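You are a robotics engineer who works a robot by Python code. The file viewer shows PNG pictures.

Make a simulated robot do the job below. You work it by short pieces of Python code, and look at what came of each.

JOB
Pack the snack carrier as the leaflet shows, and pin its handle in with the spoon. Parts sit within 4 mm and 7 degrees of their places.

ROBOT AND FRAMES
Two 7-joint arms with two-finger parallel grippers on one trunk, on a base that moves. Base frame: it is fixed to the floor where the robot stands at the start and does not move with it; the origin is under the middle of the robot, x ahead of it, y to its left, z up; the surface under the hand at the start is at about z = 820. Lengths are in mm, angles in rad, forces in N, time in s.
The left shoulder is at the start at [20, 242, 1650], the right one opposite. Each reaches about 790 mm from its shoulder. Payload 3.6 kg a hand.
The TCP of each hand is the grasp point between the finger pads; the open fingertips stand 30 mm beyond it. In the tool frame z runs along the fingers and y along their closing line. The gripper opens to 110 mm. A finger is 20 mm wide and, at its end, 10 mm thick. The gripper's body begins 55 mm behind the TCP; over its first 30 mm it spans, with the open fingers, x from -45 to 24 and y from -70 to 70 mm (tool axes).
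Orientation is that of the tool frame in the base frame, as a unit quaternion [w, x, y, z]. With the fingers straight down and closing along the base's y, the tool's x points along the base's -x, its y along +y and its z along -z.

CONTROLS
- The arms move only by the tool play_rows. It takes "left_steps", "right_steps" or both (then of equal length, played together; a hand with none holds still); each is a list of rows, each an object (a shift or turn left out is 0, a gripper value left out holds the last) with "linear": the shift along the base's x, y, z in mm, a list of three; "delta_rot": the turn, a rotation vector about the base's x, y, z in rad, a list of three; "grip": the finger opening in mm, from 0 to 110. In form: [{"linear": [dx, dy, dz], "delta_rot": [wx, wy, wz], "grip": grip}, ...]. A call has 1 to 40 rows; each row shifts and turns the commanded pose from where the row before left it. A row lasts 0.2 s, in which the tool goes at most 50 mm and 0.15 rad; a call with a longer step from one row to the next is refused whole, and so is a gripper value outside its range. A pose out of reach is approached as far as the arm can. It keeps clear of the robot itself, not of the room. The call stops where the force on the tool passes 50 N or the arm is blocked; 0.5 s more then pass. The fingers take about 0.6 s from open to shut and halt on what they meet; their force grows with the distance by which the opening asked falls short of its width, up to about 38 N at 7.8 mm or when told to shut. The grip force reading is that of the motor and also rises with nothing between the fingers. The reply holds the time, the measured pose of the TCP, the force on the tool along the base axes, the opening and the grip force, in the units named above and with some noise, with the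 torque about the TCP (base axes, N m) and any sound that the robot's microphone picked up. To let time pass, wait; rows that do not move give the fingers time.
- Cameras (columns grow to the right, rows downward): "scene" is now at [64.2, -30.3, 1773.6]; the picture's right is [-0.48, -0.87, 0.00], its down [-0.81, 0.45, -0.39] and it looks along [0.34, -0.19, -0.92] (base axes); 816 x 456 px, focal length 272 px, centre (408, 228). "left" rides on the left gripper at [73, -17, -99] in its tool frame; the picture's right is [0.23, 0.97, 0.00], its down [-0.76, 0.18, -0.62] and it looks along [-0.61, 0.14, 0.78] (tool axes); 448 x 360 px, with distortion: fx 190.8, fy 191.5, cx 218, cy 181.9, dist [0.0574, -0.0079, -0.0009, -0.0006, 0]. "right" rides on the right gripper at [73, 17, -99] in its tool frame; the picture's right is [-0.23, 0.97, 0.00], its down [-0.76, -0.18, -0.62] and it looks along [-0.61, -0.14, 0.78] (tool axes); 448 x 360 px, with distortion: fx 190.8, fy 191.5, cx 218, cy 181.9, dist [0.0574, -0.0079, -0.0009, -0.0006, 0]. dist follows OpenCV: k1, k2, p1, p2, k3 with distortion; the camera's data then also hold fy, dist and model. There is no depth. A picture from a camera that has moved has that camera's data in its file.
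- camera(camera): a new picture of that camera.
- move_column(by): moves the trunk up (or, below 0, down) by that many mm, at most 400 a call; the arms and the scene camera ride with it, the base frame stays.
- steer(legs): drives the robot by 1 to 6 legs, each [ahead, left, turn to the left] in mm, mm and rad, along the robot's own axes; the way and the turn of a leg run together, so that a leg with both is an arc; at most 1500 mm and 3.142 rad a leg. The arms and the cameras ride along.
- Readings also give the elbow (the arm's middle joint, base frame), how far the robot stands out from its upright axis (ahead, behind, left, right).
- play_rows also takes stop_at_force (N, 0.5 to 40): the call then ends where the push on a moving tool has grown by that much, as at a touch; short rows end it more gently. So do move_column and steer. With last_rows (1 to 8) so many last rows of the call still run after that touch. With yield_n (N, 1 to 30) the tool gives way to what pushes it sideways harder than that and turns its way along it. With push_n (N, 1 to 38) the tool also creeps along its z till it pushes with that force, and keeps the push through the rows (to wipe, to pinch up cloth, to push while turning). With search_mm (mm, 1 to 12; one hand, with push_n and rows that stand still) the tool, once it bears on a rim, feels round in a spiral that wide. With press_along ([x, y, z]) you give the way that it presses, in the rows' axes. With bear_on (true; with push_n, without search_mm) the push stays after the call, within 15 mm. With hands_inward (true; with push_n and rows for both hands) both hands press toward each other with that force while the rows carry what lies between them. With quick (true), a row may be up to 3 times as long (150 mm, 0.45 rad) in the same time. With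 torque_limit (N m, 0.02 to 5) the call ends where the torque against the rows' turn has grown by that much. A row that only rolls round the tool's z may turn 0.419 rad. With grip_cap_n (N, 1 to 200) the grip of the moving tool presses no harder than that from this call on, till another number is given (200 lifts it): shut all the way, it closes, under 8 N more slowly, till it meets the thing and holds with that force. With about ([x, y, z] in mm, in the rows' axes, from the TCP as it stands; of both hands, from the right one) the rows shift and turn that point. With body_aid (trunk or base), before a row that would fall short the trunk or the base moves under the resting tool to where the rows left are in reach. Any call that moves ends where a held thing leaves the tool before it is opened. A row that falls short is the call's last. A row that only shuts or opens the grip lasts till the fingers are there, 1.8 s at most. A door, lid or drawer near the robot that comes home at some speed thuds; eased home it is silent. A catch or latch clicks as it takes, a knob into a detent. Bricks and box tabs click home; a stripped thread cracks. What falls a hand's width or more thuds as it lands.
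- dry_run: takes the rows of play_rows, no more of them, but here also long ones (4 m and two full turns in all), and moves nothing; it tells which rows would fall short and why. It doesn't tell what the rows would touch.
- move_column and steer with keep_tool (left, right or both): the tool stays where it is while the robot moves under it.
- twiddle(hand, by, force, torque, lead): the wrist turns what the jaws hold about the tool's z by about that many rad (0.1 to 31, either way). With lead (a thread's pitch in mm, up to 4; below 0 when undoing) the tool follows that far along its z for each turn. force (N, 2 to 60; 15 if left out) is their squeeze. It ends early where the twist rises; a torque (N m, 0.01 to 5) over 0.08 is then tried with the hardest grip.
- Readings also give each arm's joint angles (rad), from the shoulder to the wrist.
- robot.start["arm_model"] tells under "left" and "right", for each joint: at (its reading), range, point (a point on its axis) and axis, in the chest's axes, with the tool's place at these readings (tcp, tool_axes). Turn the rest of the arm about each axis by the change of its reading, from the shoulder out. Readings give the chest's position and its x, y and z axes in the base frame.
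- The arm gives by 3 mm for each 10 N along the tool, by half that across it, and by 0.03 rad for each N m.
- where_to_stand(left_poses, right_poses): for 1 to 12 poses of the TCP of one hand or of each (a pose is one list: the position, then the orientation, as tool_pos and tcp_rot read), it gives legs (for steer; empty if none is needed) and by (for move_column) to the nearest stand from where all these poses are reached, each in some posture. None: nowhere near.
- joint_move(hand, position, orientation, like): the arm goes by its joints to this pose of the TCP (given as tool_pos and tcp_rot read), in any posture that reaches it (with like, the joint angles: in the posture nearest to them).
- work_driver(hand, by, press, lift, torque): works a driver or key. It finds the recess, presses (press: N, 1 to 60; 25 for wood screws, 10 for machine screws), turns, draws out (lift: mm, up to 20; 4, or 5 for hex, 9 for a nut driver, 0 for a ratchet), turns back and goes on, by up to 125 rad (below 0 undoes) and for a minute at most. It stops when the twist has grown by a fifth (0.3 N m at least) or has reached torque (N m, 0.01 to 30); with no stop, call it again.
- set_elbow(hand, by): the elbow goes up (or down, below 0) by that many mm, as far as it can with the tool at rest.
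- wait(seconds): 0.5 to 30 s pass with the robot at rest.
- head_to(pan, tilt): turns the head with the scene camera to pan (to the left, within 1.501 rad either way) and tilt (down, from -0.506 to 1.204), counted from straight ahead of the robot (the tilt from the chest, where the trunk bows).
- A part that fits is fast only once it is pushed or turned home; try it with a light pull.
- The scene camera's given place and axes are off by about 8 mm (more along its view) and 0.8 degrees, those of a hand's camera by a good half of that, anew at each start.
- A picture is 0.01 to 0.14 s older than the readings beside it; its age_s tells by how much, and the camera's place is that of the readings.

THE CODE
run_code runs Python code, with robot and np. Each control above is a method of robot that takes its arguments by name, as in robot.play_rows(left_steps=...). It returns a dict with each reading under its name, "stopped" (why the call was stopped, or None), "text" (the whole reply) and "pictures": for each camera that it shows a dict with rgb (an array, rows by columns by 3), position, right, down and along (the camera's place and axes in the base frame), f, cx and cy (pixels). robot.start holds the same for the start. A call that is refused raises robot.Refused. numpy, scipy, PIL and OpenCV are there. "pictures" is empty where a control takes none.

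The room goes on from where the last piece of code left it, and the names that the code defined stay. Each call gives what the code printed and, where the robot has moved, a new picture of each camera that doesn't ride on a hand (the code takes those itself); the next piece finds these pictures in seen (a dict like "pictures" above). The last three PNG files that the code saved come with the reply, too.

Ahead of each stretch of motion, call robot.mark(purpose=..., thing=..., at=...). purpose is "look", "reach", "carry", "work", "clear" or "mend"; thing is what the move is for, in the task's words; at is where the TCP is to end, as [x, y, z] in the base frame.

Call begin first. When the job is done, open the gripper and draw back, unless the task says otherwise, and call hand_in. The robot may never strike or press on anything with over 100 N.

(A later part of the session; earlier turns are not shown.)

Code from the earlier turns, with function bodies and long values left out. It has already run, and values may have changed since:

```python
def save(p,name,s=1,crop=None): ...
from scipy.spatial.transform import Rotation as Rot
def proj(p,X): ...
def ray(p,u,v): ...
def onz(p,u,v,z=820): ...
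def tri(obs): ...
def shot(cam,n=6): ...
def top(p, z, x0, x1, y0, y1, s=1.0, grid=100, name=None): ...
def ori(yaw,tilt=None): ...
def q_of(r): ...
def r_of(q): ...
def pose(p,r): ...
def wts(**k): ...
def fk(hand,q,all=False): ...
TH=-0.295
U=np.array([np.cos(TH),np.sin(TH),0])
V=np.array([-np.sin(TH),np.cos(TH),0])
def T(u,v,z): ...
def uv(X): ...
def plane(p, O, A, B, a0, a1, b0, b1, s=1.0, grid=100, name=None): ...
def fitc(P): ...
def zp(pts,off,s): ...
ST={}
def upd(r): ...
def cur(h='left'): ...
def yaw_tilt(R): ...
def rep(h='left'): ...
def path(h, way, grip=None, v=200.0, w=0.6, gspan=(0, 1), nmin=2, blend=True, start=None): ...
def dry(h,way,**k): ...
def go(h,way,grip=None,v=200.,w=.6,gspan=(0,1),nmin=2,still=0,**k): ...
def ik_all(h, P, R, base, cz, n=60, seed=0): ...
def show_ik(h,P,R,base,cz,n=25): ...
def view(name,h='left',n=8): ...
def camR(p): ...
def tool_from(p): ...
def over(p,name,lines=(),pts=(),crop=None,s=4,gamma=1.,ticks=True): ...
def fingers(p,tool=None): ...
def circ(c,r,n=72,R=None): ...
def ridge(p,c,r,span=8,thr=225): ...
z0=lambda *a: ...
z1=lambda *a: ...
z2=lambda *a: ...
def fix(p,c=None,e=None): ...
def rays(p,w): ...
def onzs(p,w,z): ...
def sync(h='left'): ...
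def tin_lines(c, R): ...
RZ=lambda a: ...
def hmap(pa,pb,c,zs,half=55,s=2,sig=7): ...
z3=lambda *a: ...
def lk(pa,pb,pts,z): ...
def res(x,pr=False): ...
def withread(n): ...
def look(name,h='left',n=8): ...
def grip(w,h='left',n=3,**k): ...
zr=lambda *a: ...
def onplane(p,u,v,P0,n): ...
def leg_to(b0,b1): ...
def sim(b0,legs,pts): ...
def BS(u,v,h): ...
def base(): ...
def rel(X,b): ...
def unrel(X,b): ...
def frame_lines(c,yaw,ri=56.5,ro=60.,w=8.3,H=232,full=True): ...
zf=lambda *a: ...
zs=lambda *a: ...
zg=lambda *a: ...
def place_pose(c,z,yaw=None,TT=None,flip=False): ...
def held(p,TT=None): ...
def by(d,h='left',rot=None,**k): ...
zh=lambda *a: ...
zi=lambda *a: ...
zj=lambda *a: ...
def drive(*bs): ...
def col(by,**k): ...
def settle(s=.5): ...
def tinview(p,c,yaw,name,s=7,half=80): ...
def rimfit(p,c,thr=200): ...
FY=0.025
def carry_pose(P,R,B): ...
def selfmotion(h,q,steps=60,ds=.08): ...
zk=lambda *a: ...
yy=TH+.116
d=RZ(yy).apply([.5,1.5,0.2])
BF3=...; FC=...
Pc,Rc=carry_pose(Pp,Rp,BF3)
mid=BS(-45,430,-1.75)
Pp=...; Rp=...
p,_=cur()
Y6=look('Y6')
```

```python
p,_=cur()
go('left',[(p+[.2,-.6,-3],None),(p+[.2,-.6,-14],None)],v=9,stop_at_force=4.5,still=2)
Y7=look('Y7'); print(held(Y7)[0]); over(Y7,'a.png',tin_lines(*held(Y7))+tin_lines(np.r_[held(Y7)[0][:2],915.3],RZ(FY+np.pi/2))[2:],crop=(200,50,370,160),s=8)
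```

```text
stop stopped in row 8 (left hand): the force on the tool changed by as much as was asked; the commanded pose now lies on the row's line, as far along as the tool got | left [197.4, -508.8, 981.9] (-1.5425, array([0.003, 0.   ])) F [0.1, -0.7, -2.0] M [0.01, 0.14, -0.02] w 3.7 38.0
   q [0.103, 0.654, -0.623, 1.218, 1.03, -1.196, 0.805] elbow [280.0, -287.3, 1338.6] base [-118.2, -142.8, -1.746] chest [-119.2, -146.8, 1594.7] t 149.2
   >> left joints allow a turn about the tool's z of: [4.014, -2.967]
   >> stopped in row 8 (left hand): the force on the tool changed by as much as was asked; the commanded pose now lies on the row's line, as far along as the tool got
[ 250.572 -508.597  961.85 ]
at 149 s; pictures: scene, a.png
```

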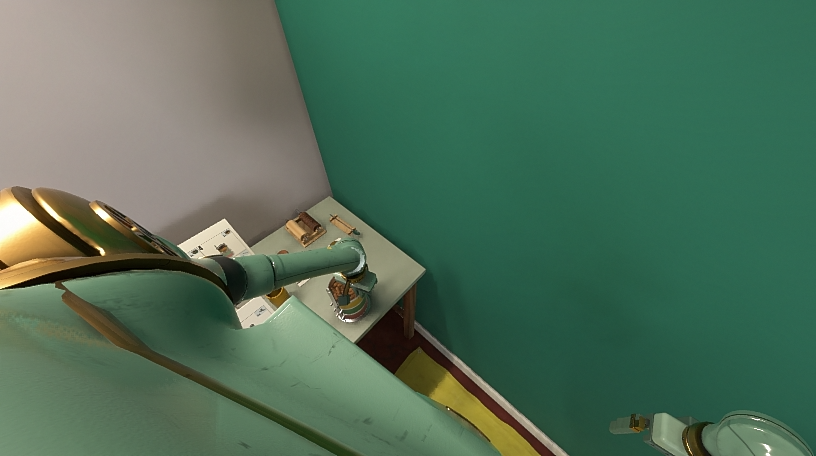

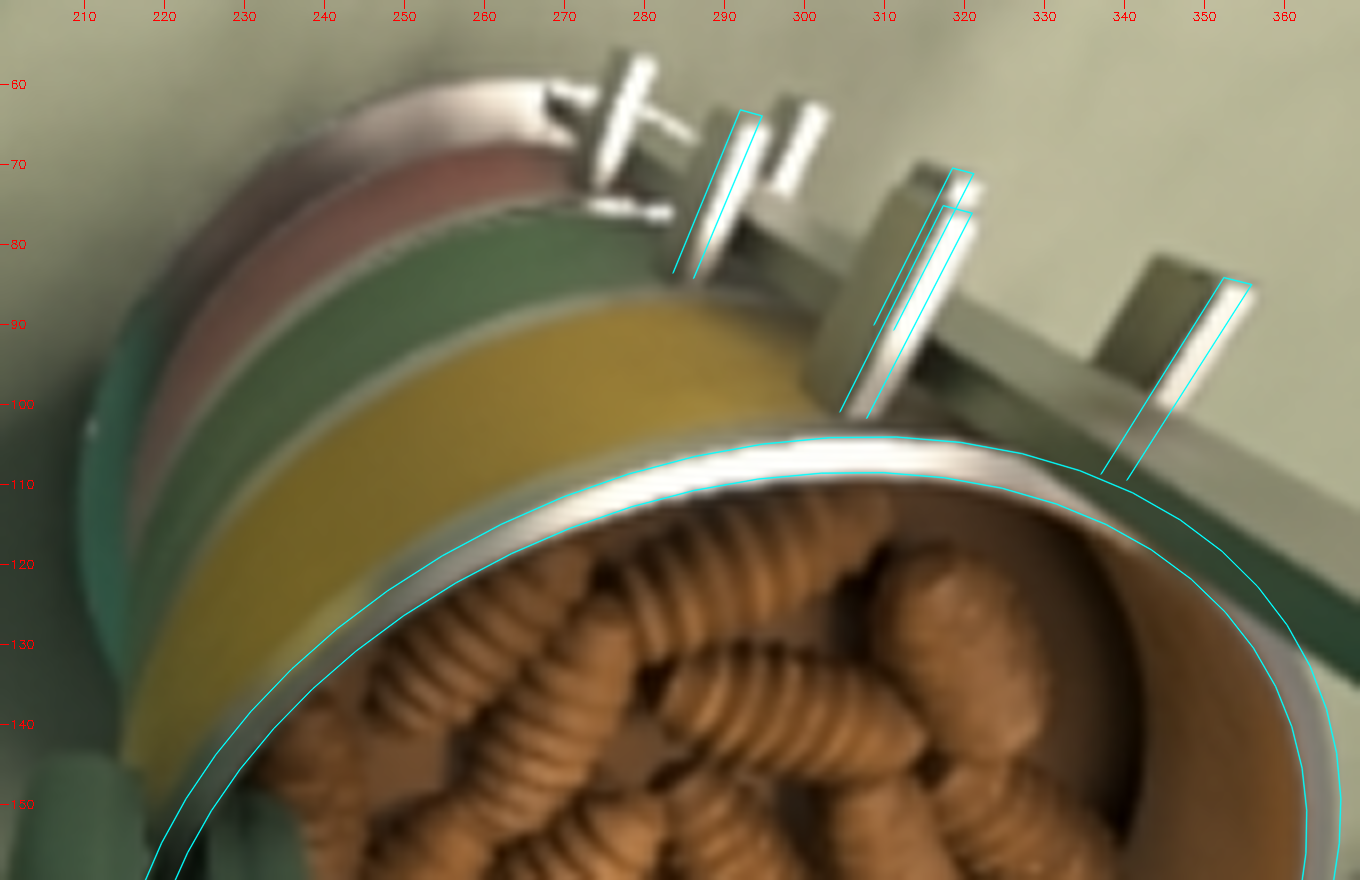

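```python
r=upd(robot.play_rows(left_steps=[{'linear':[0.2,-0.2,-0.5]},{'linear':[0.1,-0.2,-0.6]},{'linear':[0,0,0]},{'linear':[0,0,0]}])); rep()
robot.mark(purpose='clear',thing='yellow tin',at=[185,-508,1120])
grip(16,n=2)
p,R_=cur()
go('left',[(p+[0,0,35],None),(p+[-10,0,80],None),(p+[-10,0,140],None)],v=170,still=1)
Y8=look('Y8'); over(Y8,'a.png',frame_lines(FC,FY,56.7,59.7,H=234,full=False)+tin_lines(np.r_[FC,961],RZ(FY+np.pi/2)),crop=(190,20,380,210),s=6)
BB=BS(-25,660,-1.75); Gb=T(572,422,1160)
Pc,Rc=carry_pose(Gb,ori(TH-.015),BB); print(uv(Pc),rel(Gb,BB))
way=[(cur()[0]+[25,-5,35],None),(Pc,Rc)]
dry('left',way)
```

```text
stop None | left [198.6, -509.5, 980.4] (-1.5425, array([ 0.004, -0.001])) F [-0.1, 0.2, 2.8] M [0.01, 0.03, -0.02] w 3.7 37.9
   q [0.108, 0.653, -0.623, 1.21, 1.03, -1.196, 0.799] elbow [280.6, -290.2, 1341.0] base [-118.2, -142.7, -1.746] chest [-119.3, -146.4, 1594.8] t 150.0
   >> left joints allow a turn about the tool's z of: [4.014, -2.967]
stop None | left [198.5, -509.7, 980.8] (-1.5425, array([0.003, 0.   ])) F [-0.3, 0.1, -0.2] M [0.01, -0.01, -0.01] w 15.9 0.0
   q [0.106, 0.653, -0.621, 1.211, 1.033, -1.196, 0.798] elbow [277.5, -290.0, 1341.4] base [-118.2, -142.8, -1.746] chest [-119.3, -146.6, 1594.8] t 151.3
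   >> left joints allow a turn about the tool's z of: [4.014, -2.967]
stop None | left [189.4, -510.1, 1120.3] (-1.5425, array([ 0.003, -0.003])) F [-0.6, -0.2, -0.1] M [0.0, -0.02, -0.02] w 15.9 0.1
   q [0.042, 0.93, -0.545, 1.791, 1.281, -1.585, 1.192] elbow [345.2, -284.1, 1397.1] base [-118.2, -142.7, -1.746] chest [-119.3, -146.7, 1594.8] t 152.9
   >> left joints allow a turn about the tool's z of: [4.189, -2.443]
[ 526.342 -406.511 1160.   ] [ 305.382  565.504 1160.   ]
13 every row is in reach
at 153 s; pictures: scene, a.png
```

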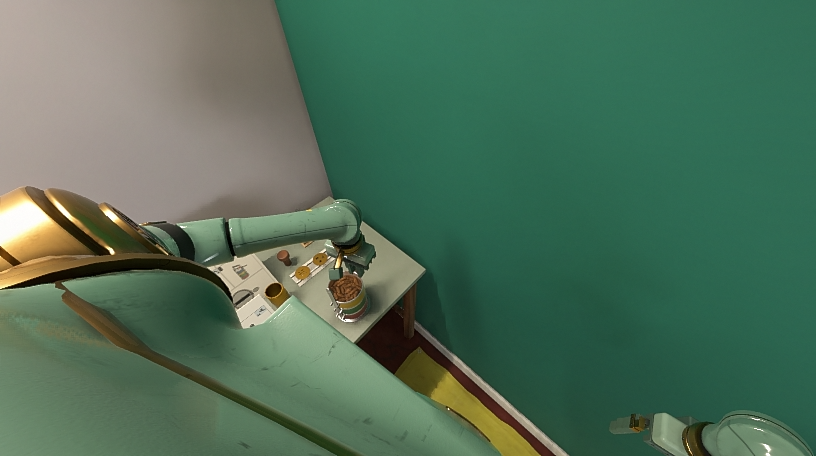

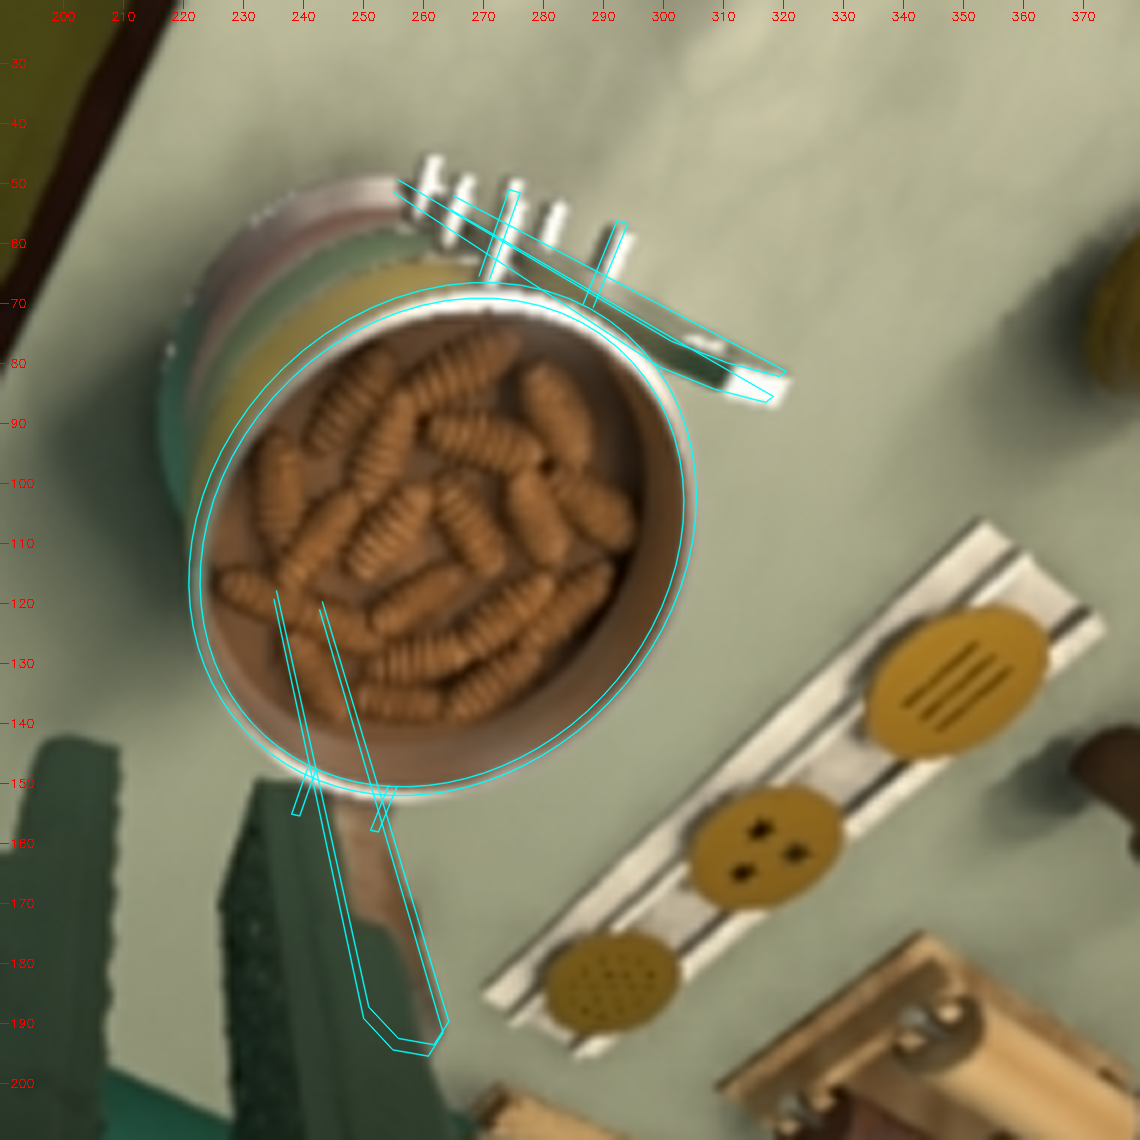

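```python
robot.mark(purpose='reach',thing='blue tin',at=T(578,419,887).tolist())
go('left',way,grip=19,w=.7)
drive(BB); print(uv(cur()[0]),uv(np.r_[base()[:2],0]))
B1=look('B1'); plane(B1,[0,0,867],U,V,450,700,330,630,4,50,'a.png')
```

```text
stop None | left [385.5, -541.4, 1157.8] (-0.3053, array([-0.005, -0.003])) F [-0.1, -0.3, 0.7] M [-0.03, -0.01, 0.03] w 18.9 0.1
   q [-0.082, 1.183, -0.274, 1.415, 1.613, -1.386, 1.789] elbow [394.2, -279.2, 1467.7] base [-118.2, -142.7, -1.746] chest [-119.3, -146.7, 1594.7] t 155.9
   >> left joints allow a turn about the tool's z of: [4.712, -1.222]
stop None | left [670.3, 233.5, 1159.5] (-0.3073, array([-0.002, -0.002])) F [-0.2, 0.4, 0.2] M [0.01, 0.03, 0.01] w 18.9 0.2
   q [-0.082, 1.185, -0.274, 1.419, 1.613, -1.388, 1.791] elbow [679.3, 499.9, 1470.0] base [165.8, 629.5, -1.753] chest [166.8, 626.3, 1595.2] t 160.8
[ 573.457  418.296 1159.5  ] [-24.383 650.512   0.   ]
at 161 s; pictures: scene, a.png
```

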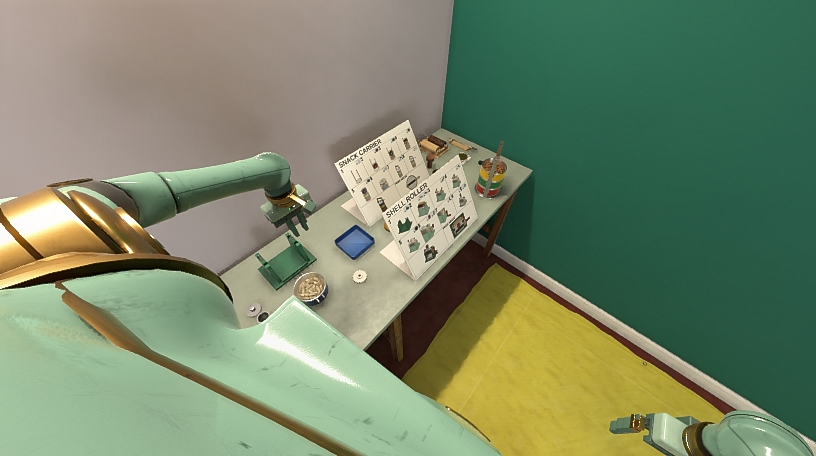

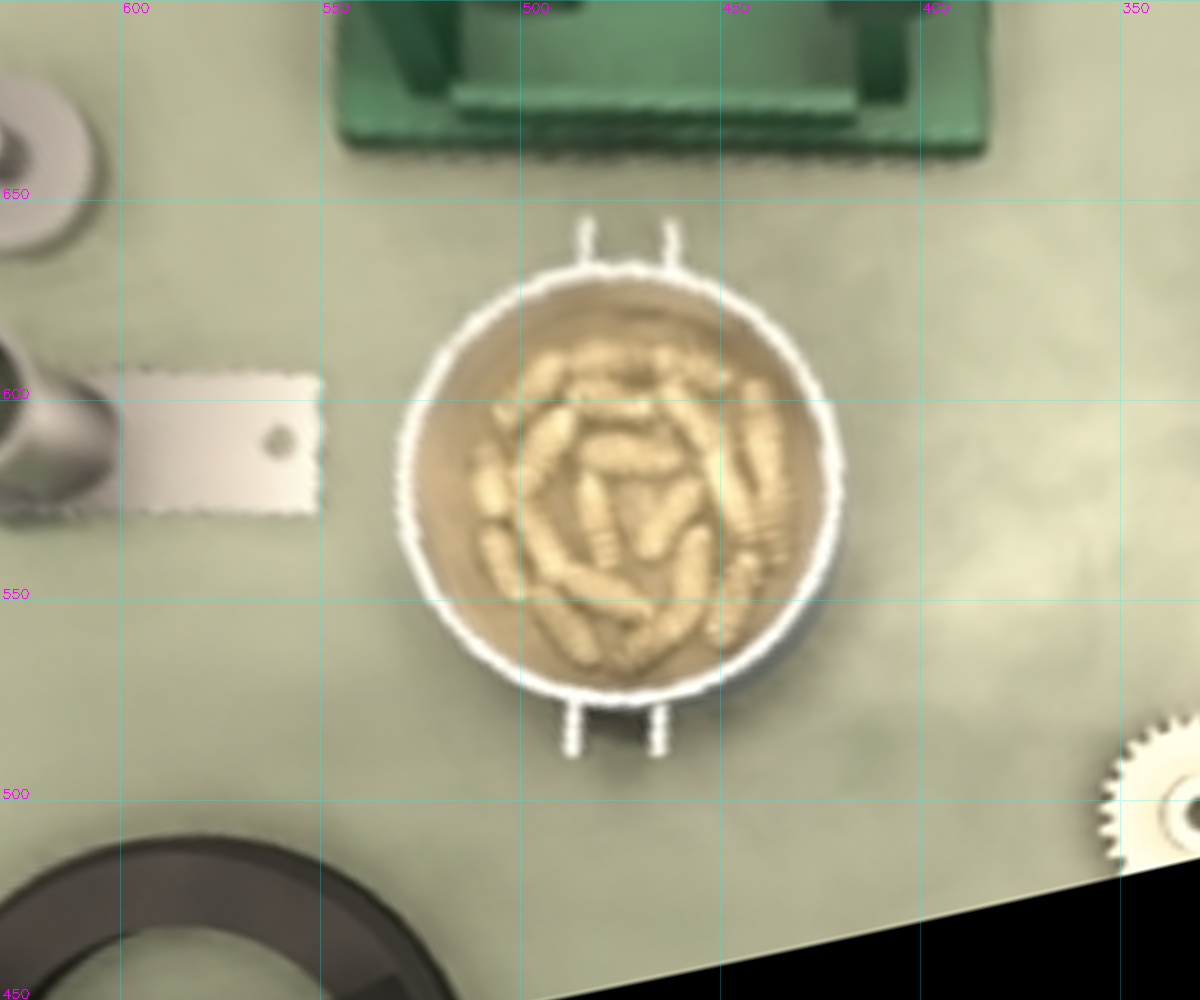

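```python
yb=TH-.025; cb=T(579,475.2,866.7)
col(-235)
G=cb+RZ(yb).apply([0,-53.1,0]); G[2]=886.6
Rg=ori(yb)
way=[(G+[0,0,24],Rg),(G+[0,0,6],Rg)]
if 'every row' in dry('left',way+[(G,Rg)]):
    go('left',way,v=60,still=2)
B2=look('B2'); tinview(B2,cb,yb,'a.png'); print(G)
```

```text
stop None | left [670.8, 235.1, 925.5] (-0.3073, array([-0.003, -0.004])) F [1.5, -0.4, -0.2] M [0.01, 0.01, 0.01] w 18.9 0.0
   q [-0.005, 1.326, -0.492, 1.464, 1.681, -1.199, 1.782] elbow [688.6, 480.1, 1267.4] base [165.7, 629.3, -1.753] chest [163.4, 616.8, 1361.3] t 164.2
3 every row is in reach
stop None | left [673.3, 235.3, 892.1] (-0.3132, array([-0.003, -0.006])) F [0.0, -0.1, 0.6] M [-0.02, -0.03, 0.0] w 18.9 0.0
   q [0.031, 1.223, -0.51, 1.351, 1.623, -1.189, 1.709] elbow [679.6, 479.8, 1238.9] base [165.7, 629.3, -1.753] chest [163.3, 616.6, 1361.2] t 165.8
   >> left joints allow a turn about the tool's z of: [4.712, -1.222]
[675.445 235.93  886.6  ]
at 166 s; pictures: scene, a.png
```

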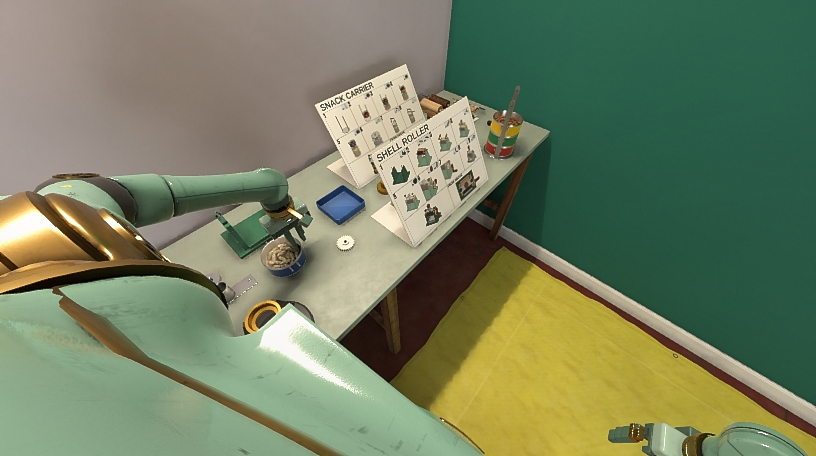

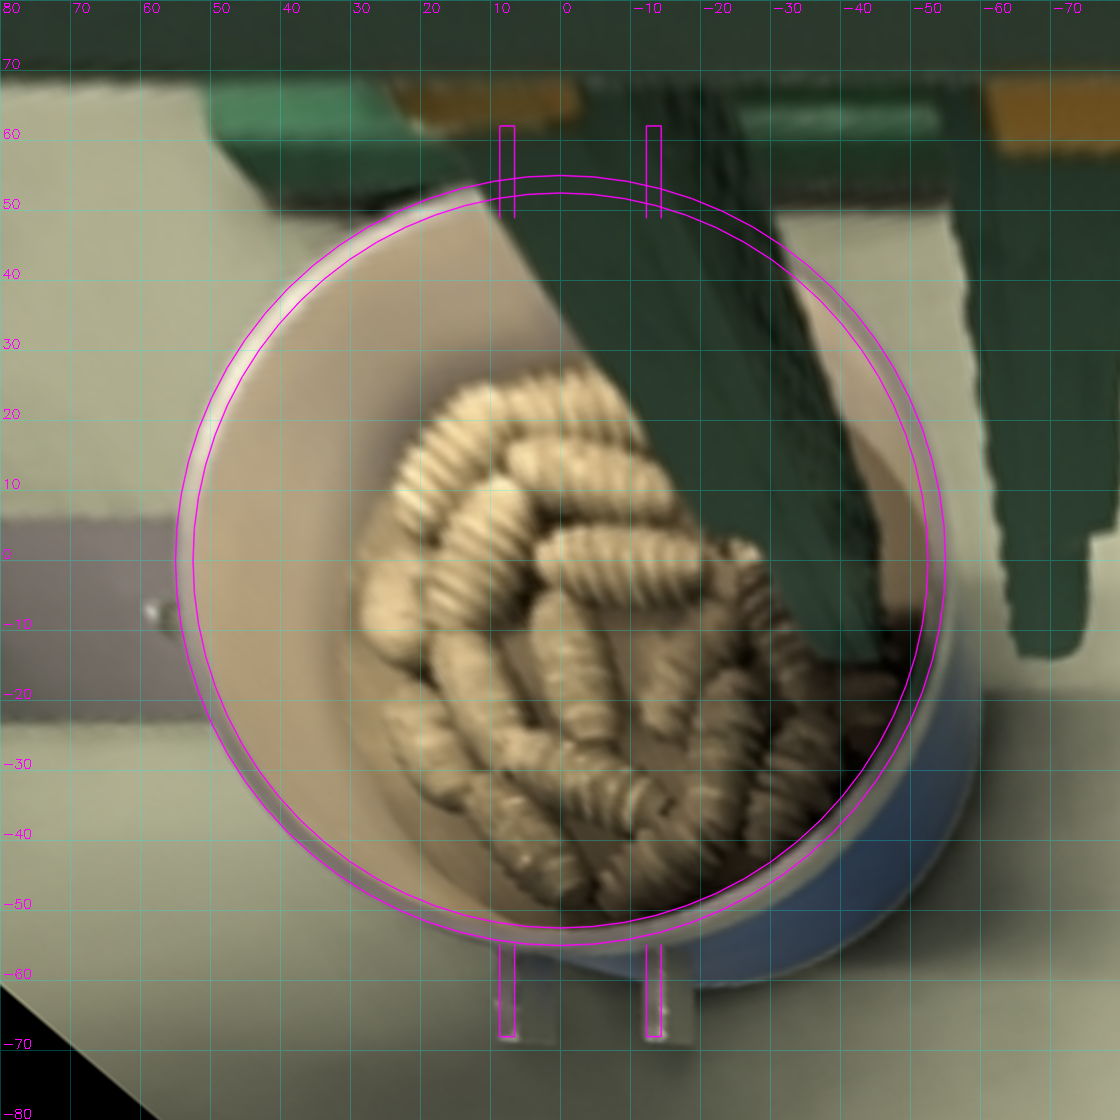

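```python
go('left',[(G+[0,0,0.2],Rot.from_rotvec([.003,0,-.003])*cur()[1])],v=10,stop_at_force=3)
grip(0)
if ST['left_width']<6 and ST['left_finger_force']>30:
    robot.mark(purpose='carry',thing='blue tin',at=[198,-508,1025])
    col(260)
    TIN_T=(np.array([-1.3,53.1,20.0]),Rot.from_matrix(np.diag([1.,-1,-1])))
    B3=look('B3'); c_,R_=held(B3); over(B3,'a.png',tin_lines(c_,R_),crop=(200,60,380,240),s=7)
    Pp,Rp=place_pose(FC,1175); Pc,Rc=carry_pose(Pp,Rp,BF3); print(uv(Pc))
    dry('left',[(Pc,Rc)])
```

```text
stop None | left [677.1, 236.1, 887.2] (-0.3234, array([0.002, 0.002])) F [-1.0, -0.3, 0.4] M [0.02, -0.03, 0.01] w 18.9 0.1
   q [0.04, 1.21, -0.513, 1.33, 1.613, -1.192, 1.691] elbow [676.7, 478.5, 1235.8] base [165.7, 629.3, -1.753] chest [163.3, 616.6, 1361.2] t 167.1
   >> left joints allow a turn about the tool's z of: [4.538, -1.222]
stop None | left [676.4, 237.1, 886.7] (-0.3234, array([ 0.004, -0.001])) F [-0.2, -0.3, 1.2] M [0.01, -0.02, 0.03] w 3.7 37.4
   q [0.037, 1.211, -0.513, 1.333, 1.613, -1.189, 1.693] elbow [676.7, 478.5, 1235.8] base [165.7, 629.3, -1.753] chest [163.2, 616.6, 1361.2] t 168.1
   >> left joints allow a turn about the tool's z of: [4.538, -1.222]
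stop None | left [676.2, 235.7, 1145.9] (-0.3234, array([0., 0.])) F [0.0, 0.0, -1.7] M [-0.13, 0.04, 0.0] w 3.7 38.2
   q [0.105, 1.185, -0.59, 1.274, 1.63, -1.21, 1.674] elbow [672.0, 478.4, 1487.7] base [165.7, 629.3, -1.753] chest [166.6, 629.2, 1620.4] t 171.9
[ 381.928  390.235 1195.   ]
12 every row is in reach
at 172 s; pictures: scene, a.png
```

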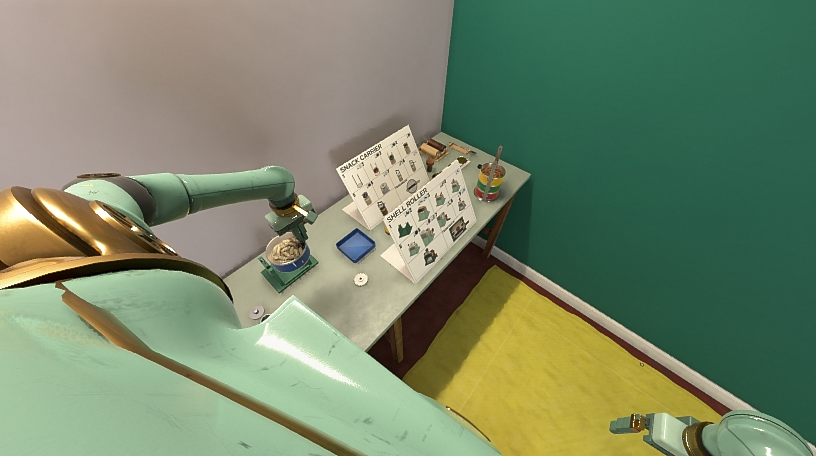

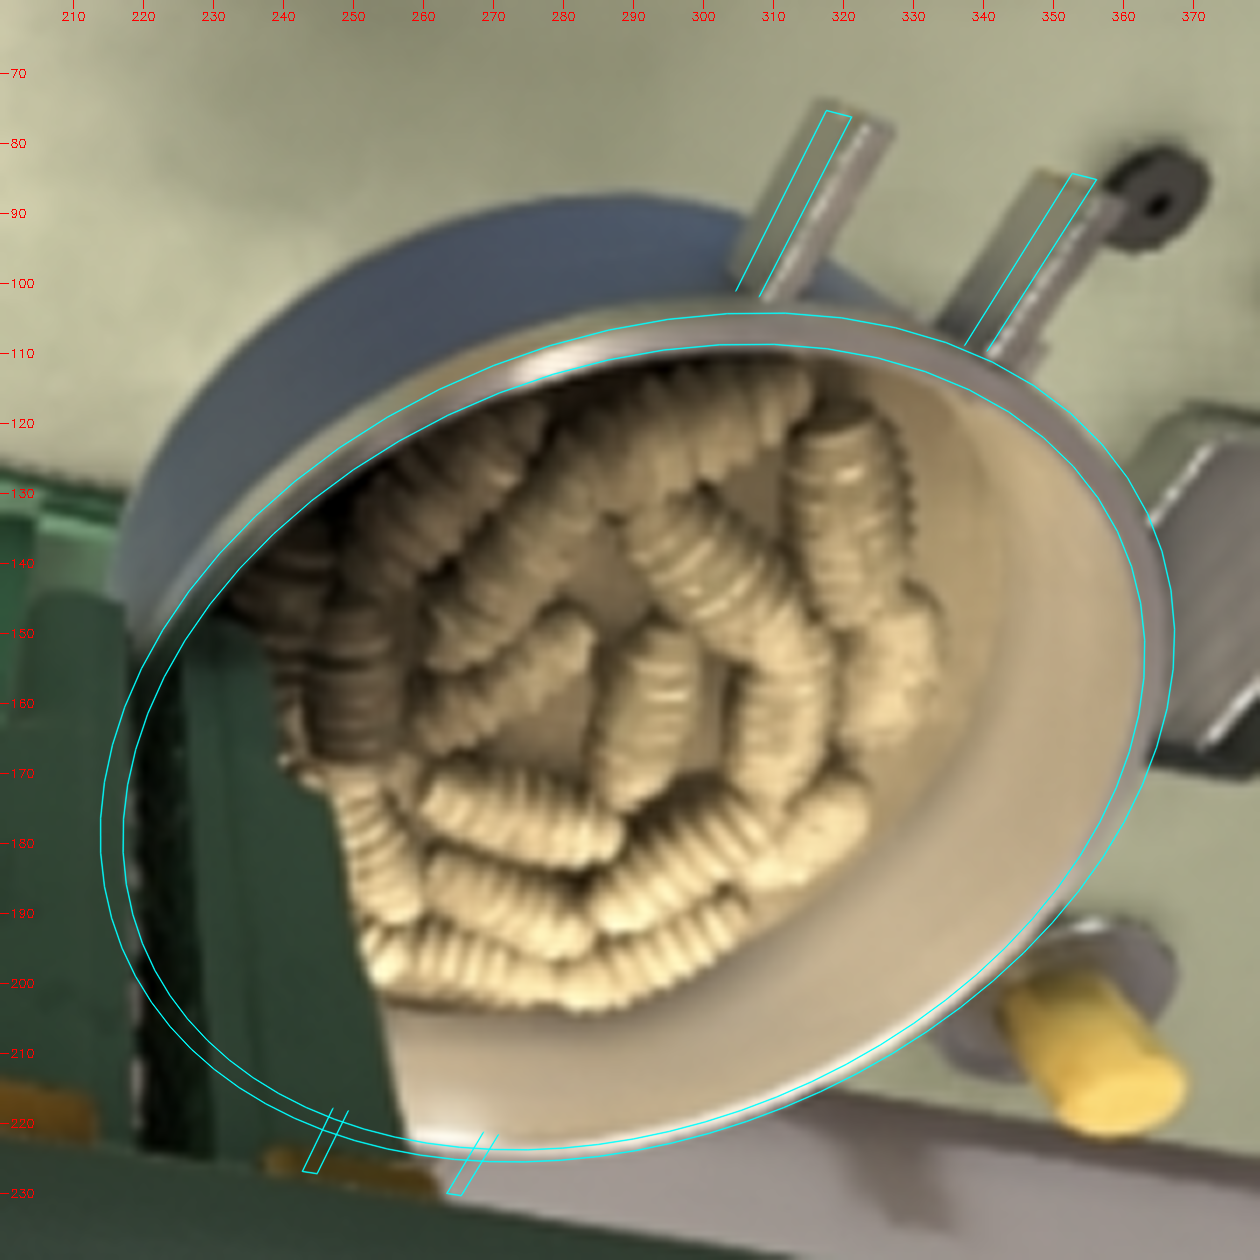

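```python
c_,R_=held(B3); w=zp([(881,125),(1114,201)],(200,60),7)
m=np.mean([onz(B3,*x,c_[2]-5) for x in w],0); d=R_.inv().apply(m-c_); print(d); da=np.arctan2(d[1],d[0])
TIN_T=(TIN_T[0],TIN_T[1]*RZ(da))
Pp,Rp=place_pose(FC,1175); Pc,Rc=carry_pose(Pp,Rp,BF3)
go('left',[(Pc,Rc)],w=.7)
drive(BF3)
Pp,Rp=place_pose(FC+[0,-.5],1112)
go('left',[(Pp,Rp)],v=80,still=3)
B4=look('B4'); print(held(B4)[0],held(B4)[1].as_euler('zyx')-[np.pi/2,0,0])
over(B4,'a.png',frame_lines(FC,FY,56.7,59.7,H=234)+tin_lines(np.r_[FC,961],RZ(FY+np.pi/2))+tin_lines(*held(B4)),crop=(200,35,370,130),s=8)
```

```text
[67.118 -3.681 -5.   ]
stop None | left [479.6, 258.9, 1195.4] (-1.493, array([0.001, 0.002])) F [-0.5, 0.0, -2.1] M [-0.02, 0.13, 0.02] w 3.7 37.1
   q [0.225, 1.131, -0.74, 1.906, 1.438, -1.548, 1.34] elbow [660.2, 462.1, 1476.8] base [165.7, 629.3, -1.753] chest [166.3, 629.1, 1620.5] t 174.3
   >> left joints allow a turn about the tool's z of: [4.363, -1.571]
stop None | left [210.5, -503.4, 1195.7] (-1.4817, array([0.001, 0.002])) F [-0.3, -0.8, -2.0] M [-0.02, 0.1, 0.0] w 3.7 38.0
   q [0.225, 1.131, -0.738, 1.904, 1.438, -1.546, 1.342] elbow [391.8, -294.4, 1481.3] base [-106.5, -134.3, -1.739] chest [-107.4, -136.7, 1620.9] t 182.7
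stop None | left [198.5, -510.6, 1131.3] (-1.4902, array([-0.003,  0.003])) F [0.4, -0.2, -2.2] M [-0.02, 0.11, 0.0] w 3.7 37.9
   q [0.223, 0.963, -0.782, 1.698, 1.3, -1.459, 1.232] elbow [359.0, -298.6, 1433.8] base [-106.5, -134.2, -1.739] chest [-106.0, -136.1, 1621.0] t 184.5
   >> left joints allow a turn about the tool's z of: [4.189, -2.443]
[ 251.473 -507.564 1111.152] [0.026 0.003 0.003]
at 185 s; pictures: scene, a.png
```

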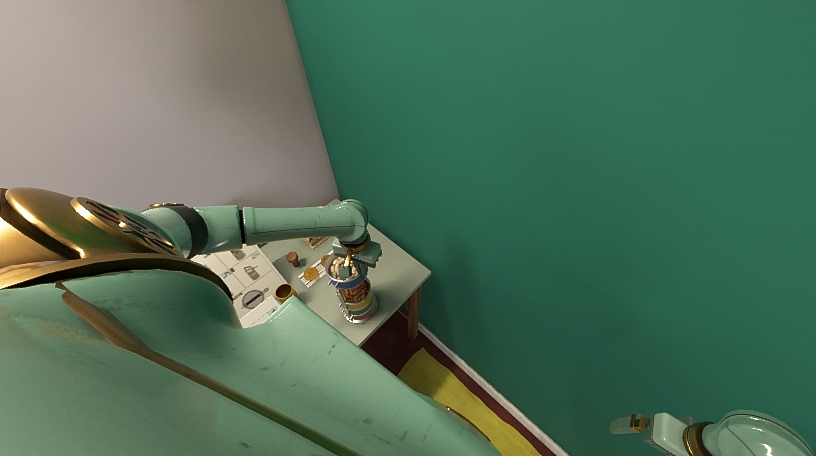

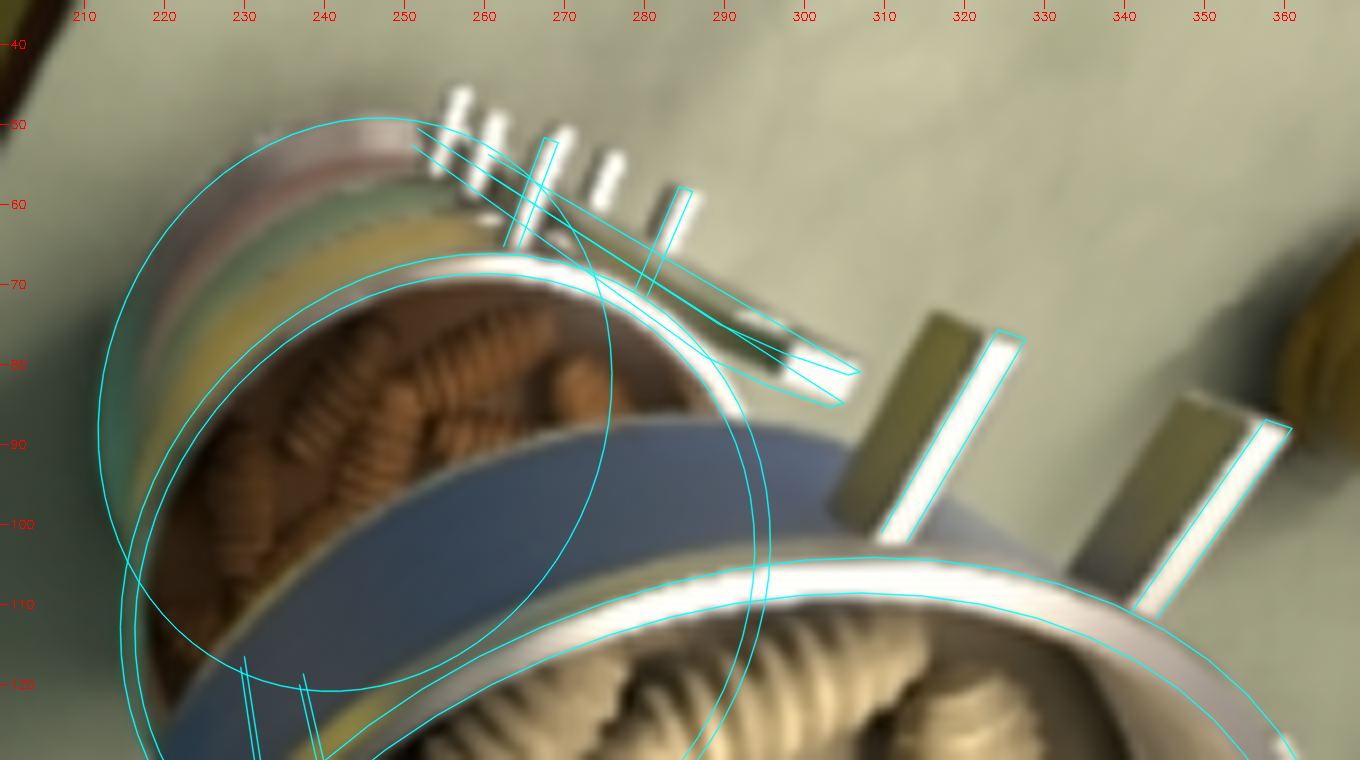

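```python
p,_=cur()
go('left',[(p+[0,-.4,-8],None),([p[0],p[1]-.4,1034],None)],v=24,stop_at_force=4,still=1)
B5=look('B5'); print(held(B5)[0]); over(B5,'a.png',tin_lines(*held(B5))+tin_lines(np.r_[held(B5)[0][:2],961],RZ(FY+np.pi/2)),crop=(200,50,370,160),s=8)
```

```text
stop None | left [198.1, -511.4, 1033.8] (-1.4916, array([-0.003,  0.003])) F [-0.5, 0.2, -2.2] M [-0.04, 0.11, -0.03] w 3.7 38.1
   q [0.225, 0.749, -0.824, 1.304, 1.136, -1.216, 0.986] elbow [311.1, -298.4, 1387.1] base [-106.5, -134.2, -1.739] chest [-106.0, -136.0, 1621.0] t 189.4
   >> left joints allow a turn about the tool's z of: [4.189, -2.793]
[ 251.078 -508.442 1013.652]
at 189 s; pictures: scene, a.png
```

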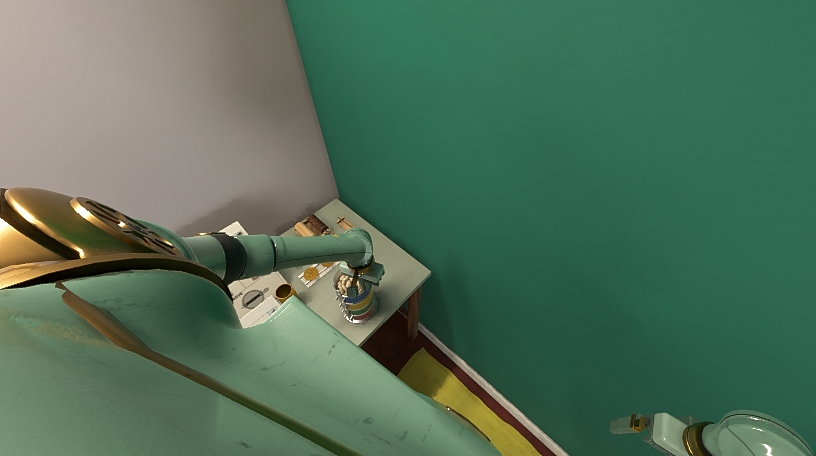

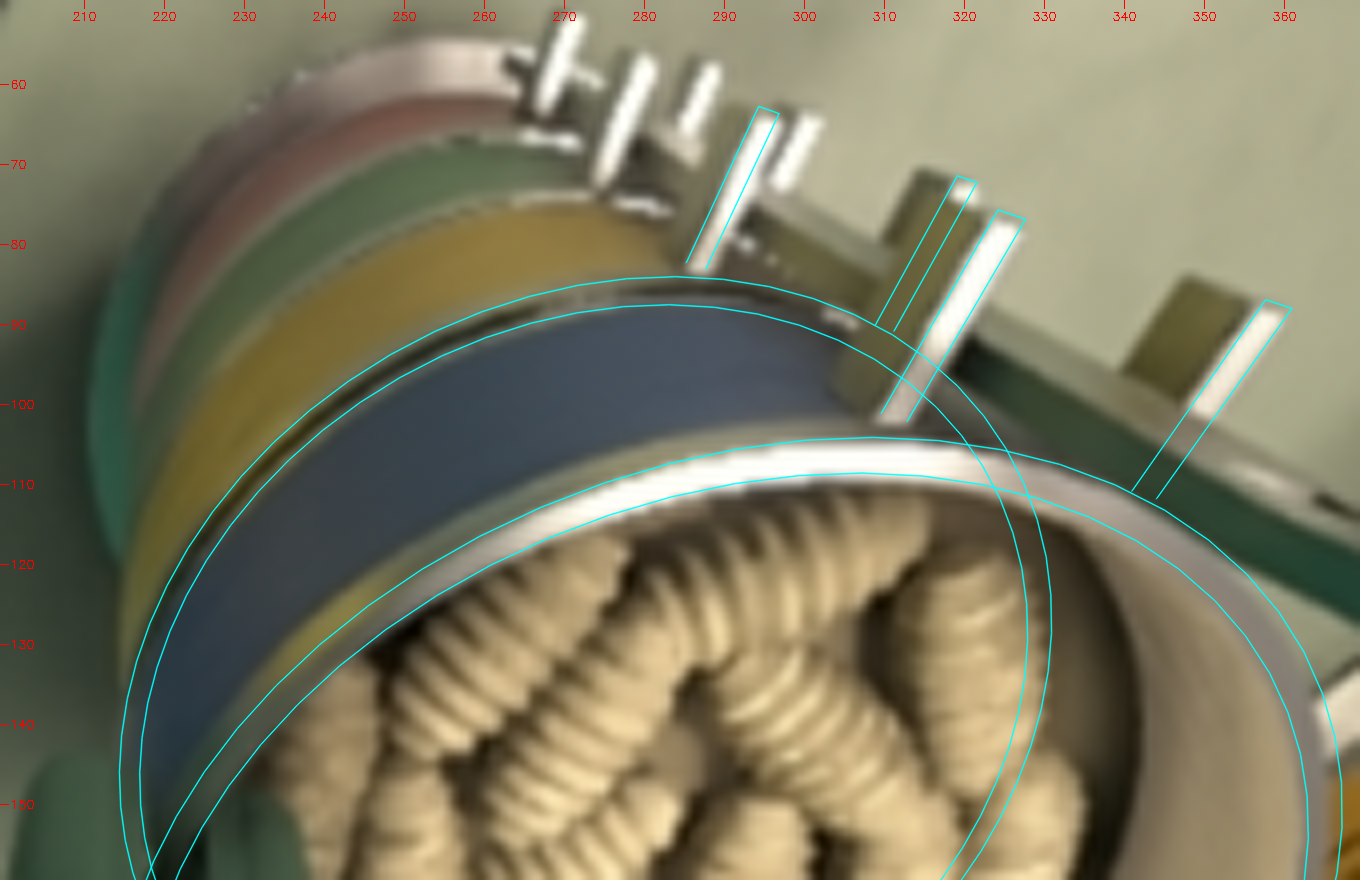

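```python
p,_=cur()
go('left',[(p+[0,0,-14],None)],v=9,stop_at_force=4.5,still=2)
B6=look('B6'); print(held(B6)[0])
if ST['stopped'] and 1003.5<held(B6)[0][2]<1007.6:
    r=upd(robot.play_rows(left_steps=[{'linear':[0,0,-0.5]},{'linear':[0,0,-0.5]},{'linear':[0,0,0]},{'linear':[0,0,0]}])); rep()
    robot.mark(purpose='clear',thing='blue tin',at=[235,-508,1125])
    grip(16,n=2)
    p,R_=cur()
    go('left',[(p+[0,0,40],None),(p+[0,0,70],None),([215,-510,1135],None)],v=150,still=3)
    B7=look('B7'); over(B7,'a.png',frame_lines(FC,FY,56.7,59.7,H=234,full=False)+tin_lines(np.r_[FC,1006],RZ(FY+np.pi/2)),crop=(170,20,360,210),s=6)
    S7=view('S7','scene'); over(S7,'b.png',crop=(315,235,395,330),s=12)
```

```text
stop stopped in row 8 (left hand): the force on the tool changed by as much as was asked; the commanded pose now lies on the row's line, as far along as the tool got | left [197.7, -512.8, 1027.7] (-1.493, array([0.001, 0.002])) F [0.1, -0.3, -1.9] M [0.0, 0.07, 0.0] w 3.7 37.7
   q [0.229, 0.73, -0.826, 1.271, 1.122, -1.197, 0.97] elbow [302.8, -300.8, 1385.2] base [-106.5, -134.2, -1.739] chest [-106.1, -135.9, 1621.0] t 191.5
   >> left joints allow a turn about the tool's z of: [4.014, -2.793]
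   >> stopped in row 8 (left hand): the force on the tool changed by as much as was asked; the commanded pose now lies on the row's line, as far along as the tool got
[ 250.768 -509.939 1007.776]
at 191 s; pictures: scene
```

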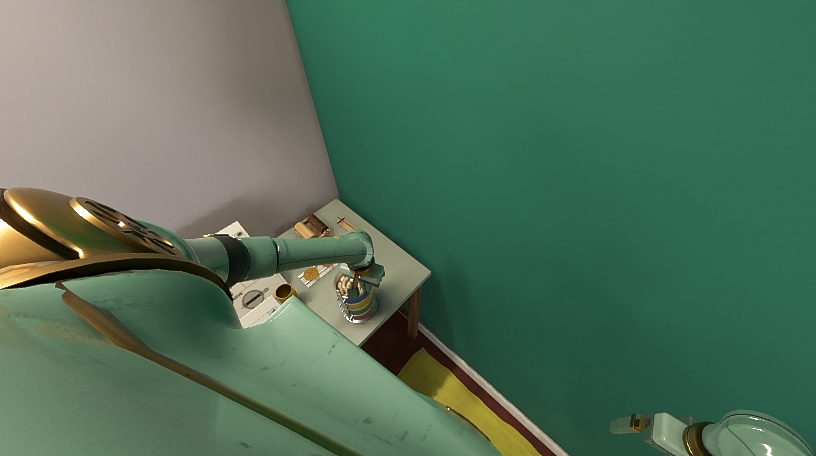

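```python
r=upd(robot.play_rows(left_steps=[{'linear':[0.1,0.3,-0.7]},{'linear':[0.1,0.3,-0.7]},{'linear':[0,0,0]},{'linear':[0,0,0]},{'linear':[0,0,0]}])); rep()
B6b=look('B6b'); print(held(B6b)[0]); over(B6b,'a.png',tin_lines(np.r_[held(B6b)[0][:2],961],RZ(FY+np.pi/2))[2:],crop=(200,50,370,160),s=8)
```

```text
stop None | left [198.3, -512.6, 1026.4] (-1.493, array([0.003, 0.   ])) F [-1.1, -0.2, 2.6] M [-0.04, 0.03, -0.01] w 3.7 37.8
   q [0.227, 0.73, -0.826, 1.271, 1.119, -1.196, 0.97] elbow [305.8, -301.7, 1381.2] base [-106.5, -134.2, -1.739] chest [-107.2, -136.2, 1621.4] t 192.5
   >> left joints allow a turn about the tool's z of: [4.014, -2.793]
[ 251.397 -509.766 1006.55 ]
at 193 s; pictures: scene, a.png
```

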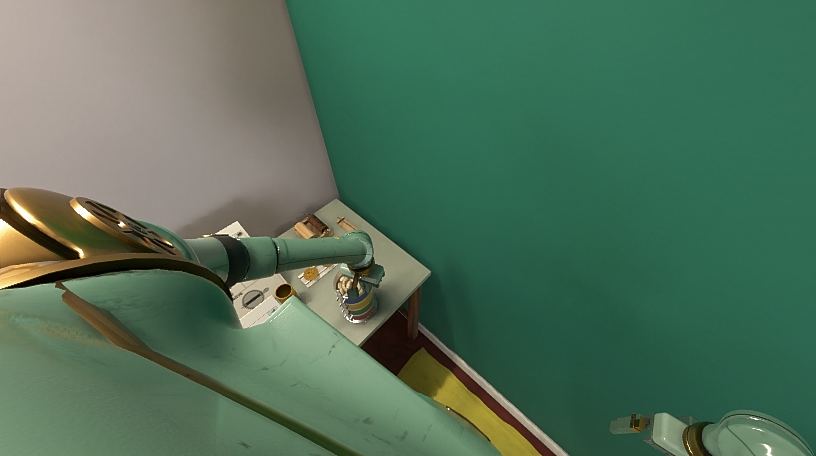

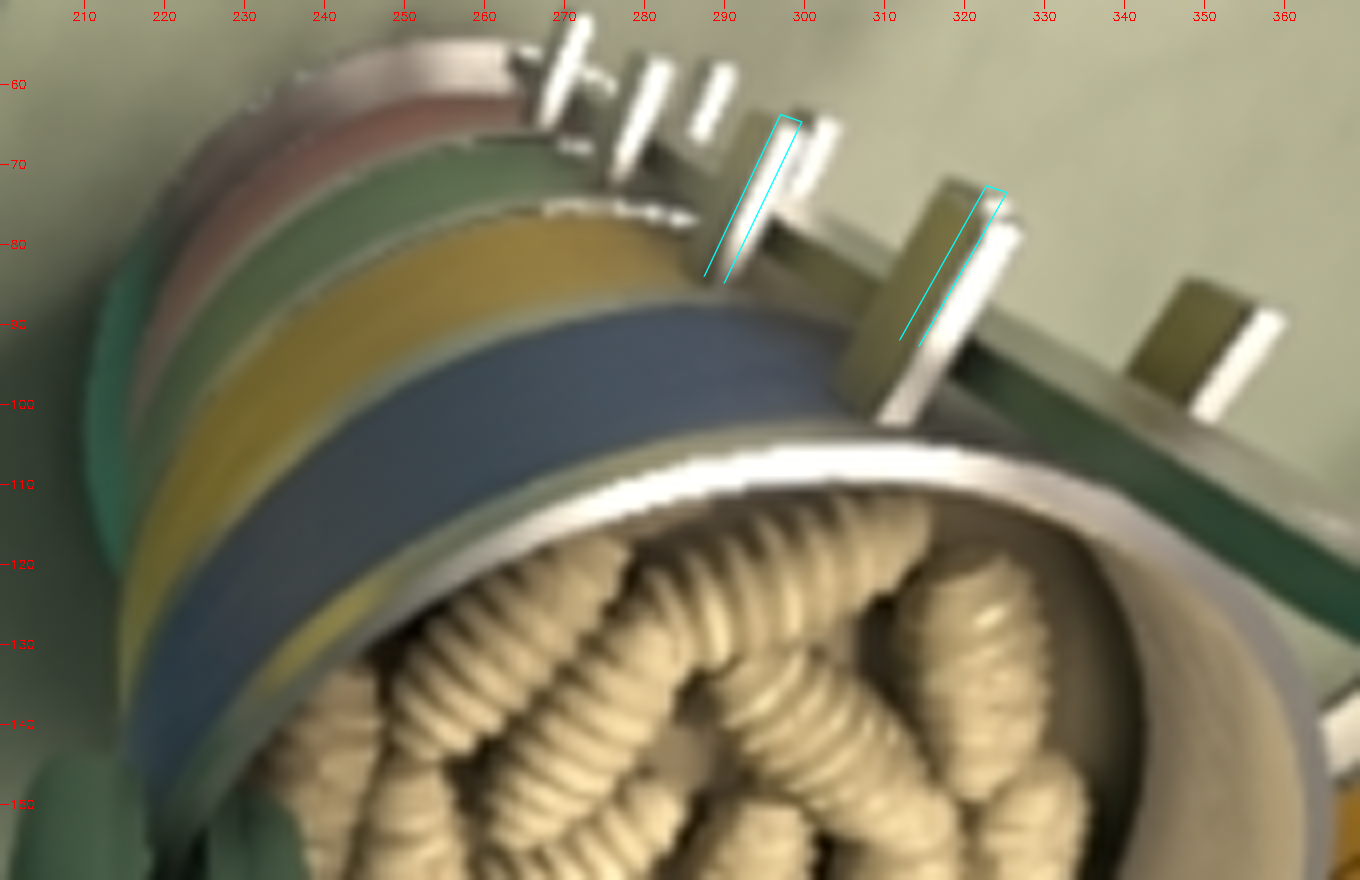

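```python
robot.mark(purpose='clear',thing='blue tin',at=[215,-510,1135])
grip(16,n=2)
p,R_=cur()
go('left',[(p+[0,0,40],None),(p+[0,0,70],None),([215,-510,1135],None)],v=150,still=2)
B7=look('B7'); over(B7,'a.png',frame_lines(FC,FY,56.7,59.7,H=234,full=False)+tin_lines(np.r_[FC,1006],RZ(FY+np.pi/2)),crop=(170,20,360,210),s=6)
S7=view('S7','scene'); over(S7,'b.png',crop=(315,235,395,330),s=12)
BL=BS(95,1010,-1.3); mid=BS(-25,430,-1.74)
Gl=T(790,1125,1165)
Pc,Rc=carry_pose(Gl,ori(-.4),BL); print(uv(Pc),rel(Gl,BL))
sim(base(),[leg_to(base(),mid),leg_to(mid,BL)],[tuple(rel(Gl,BL)[:2]),(0,0),(135,234),(-270,0)])
way=[(Pc,Rc)]; dry('left',way)
```

```text
stop None | left [198.3, -512.8, 1026.8] (-1.493, array([0.001, 0.002])) F [0.5, -0.1, 0.5] M [-0.01, 0.01, -0.01] w 16.0 0.1
   q [0.229, 0.731, -0.826, 1.271, 1.122, -1.197, 0.97] elbow [305.8, -301.7, 1381.2] base [-106.5, -134.2, -1.739] chest [-106.8, -136.4, 1621.4] t 193.7
   >> left joints allow a turn about the tool's z of: [4.014, -2.793]
stop None | left [216.4, -508.7, 1132.4] (-1.493, array([0.001, 0.002])) F [0.5, 0.0, -0.4] M [0.0, 0.02, -0.01] w 16.0 0.0
   q [0.195, 1.004, -0.764, 1.698, 1.309, -1.421, 1.19] elbow [367.2, -295.4, 1439.6] base [-106.5, -134.2, -1.739] chest [-106.8, -136.6, 1621.4] t 195.4
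   >> left joints allow a turn about the tool's z of: [4.189, -1.92]
[ 615.095 -350.67  1165.   ] [ 275.503  648.343 1165.   ]
end [384.544 938.752  -1.3  ]
(np.float64(275.50268305114076), np.float64(648.3427115589583)) u 616.0 795.0 v -339.0 1125.0
(0, 0) u -62.0 95.0 v -148.0 1010.0
(135, 234) u 187.0 365.0 v -252.0 1021.0
(-270, 0) u -96.0 -24.0 v 120.0 1238.0
9 every row is in reach
at 195 s; pictures: scene, a.png, b.png
```

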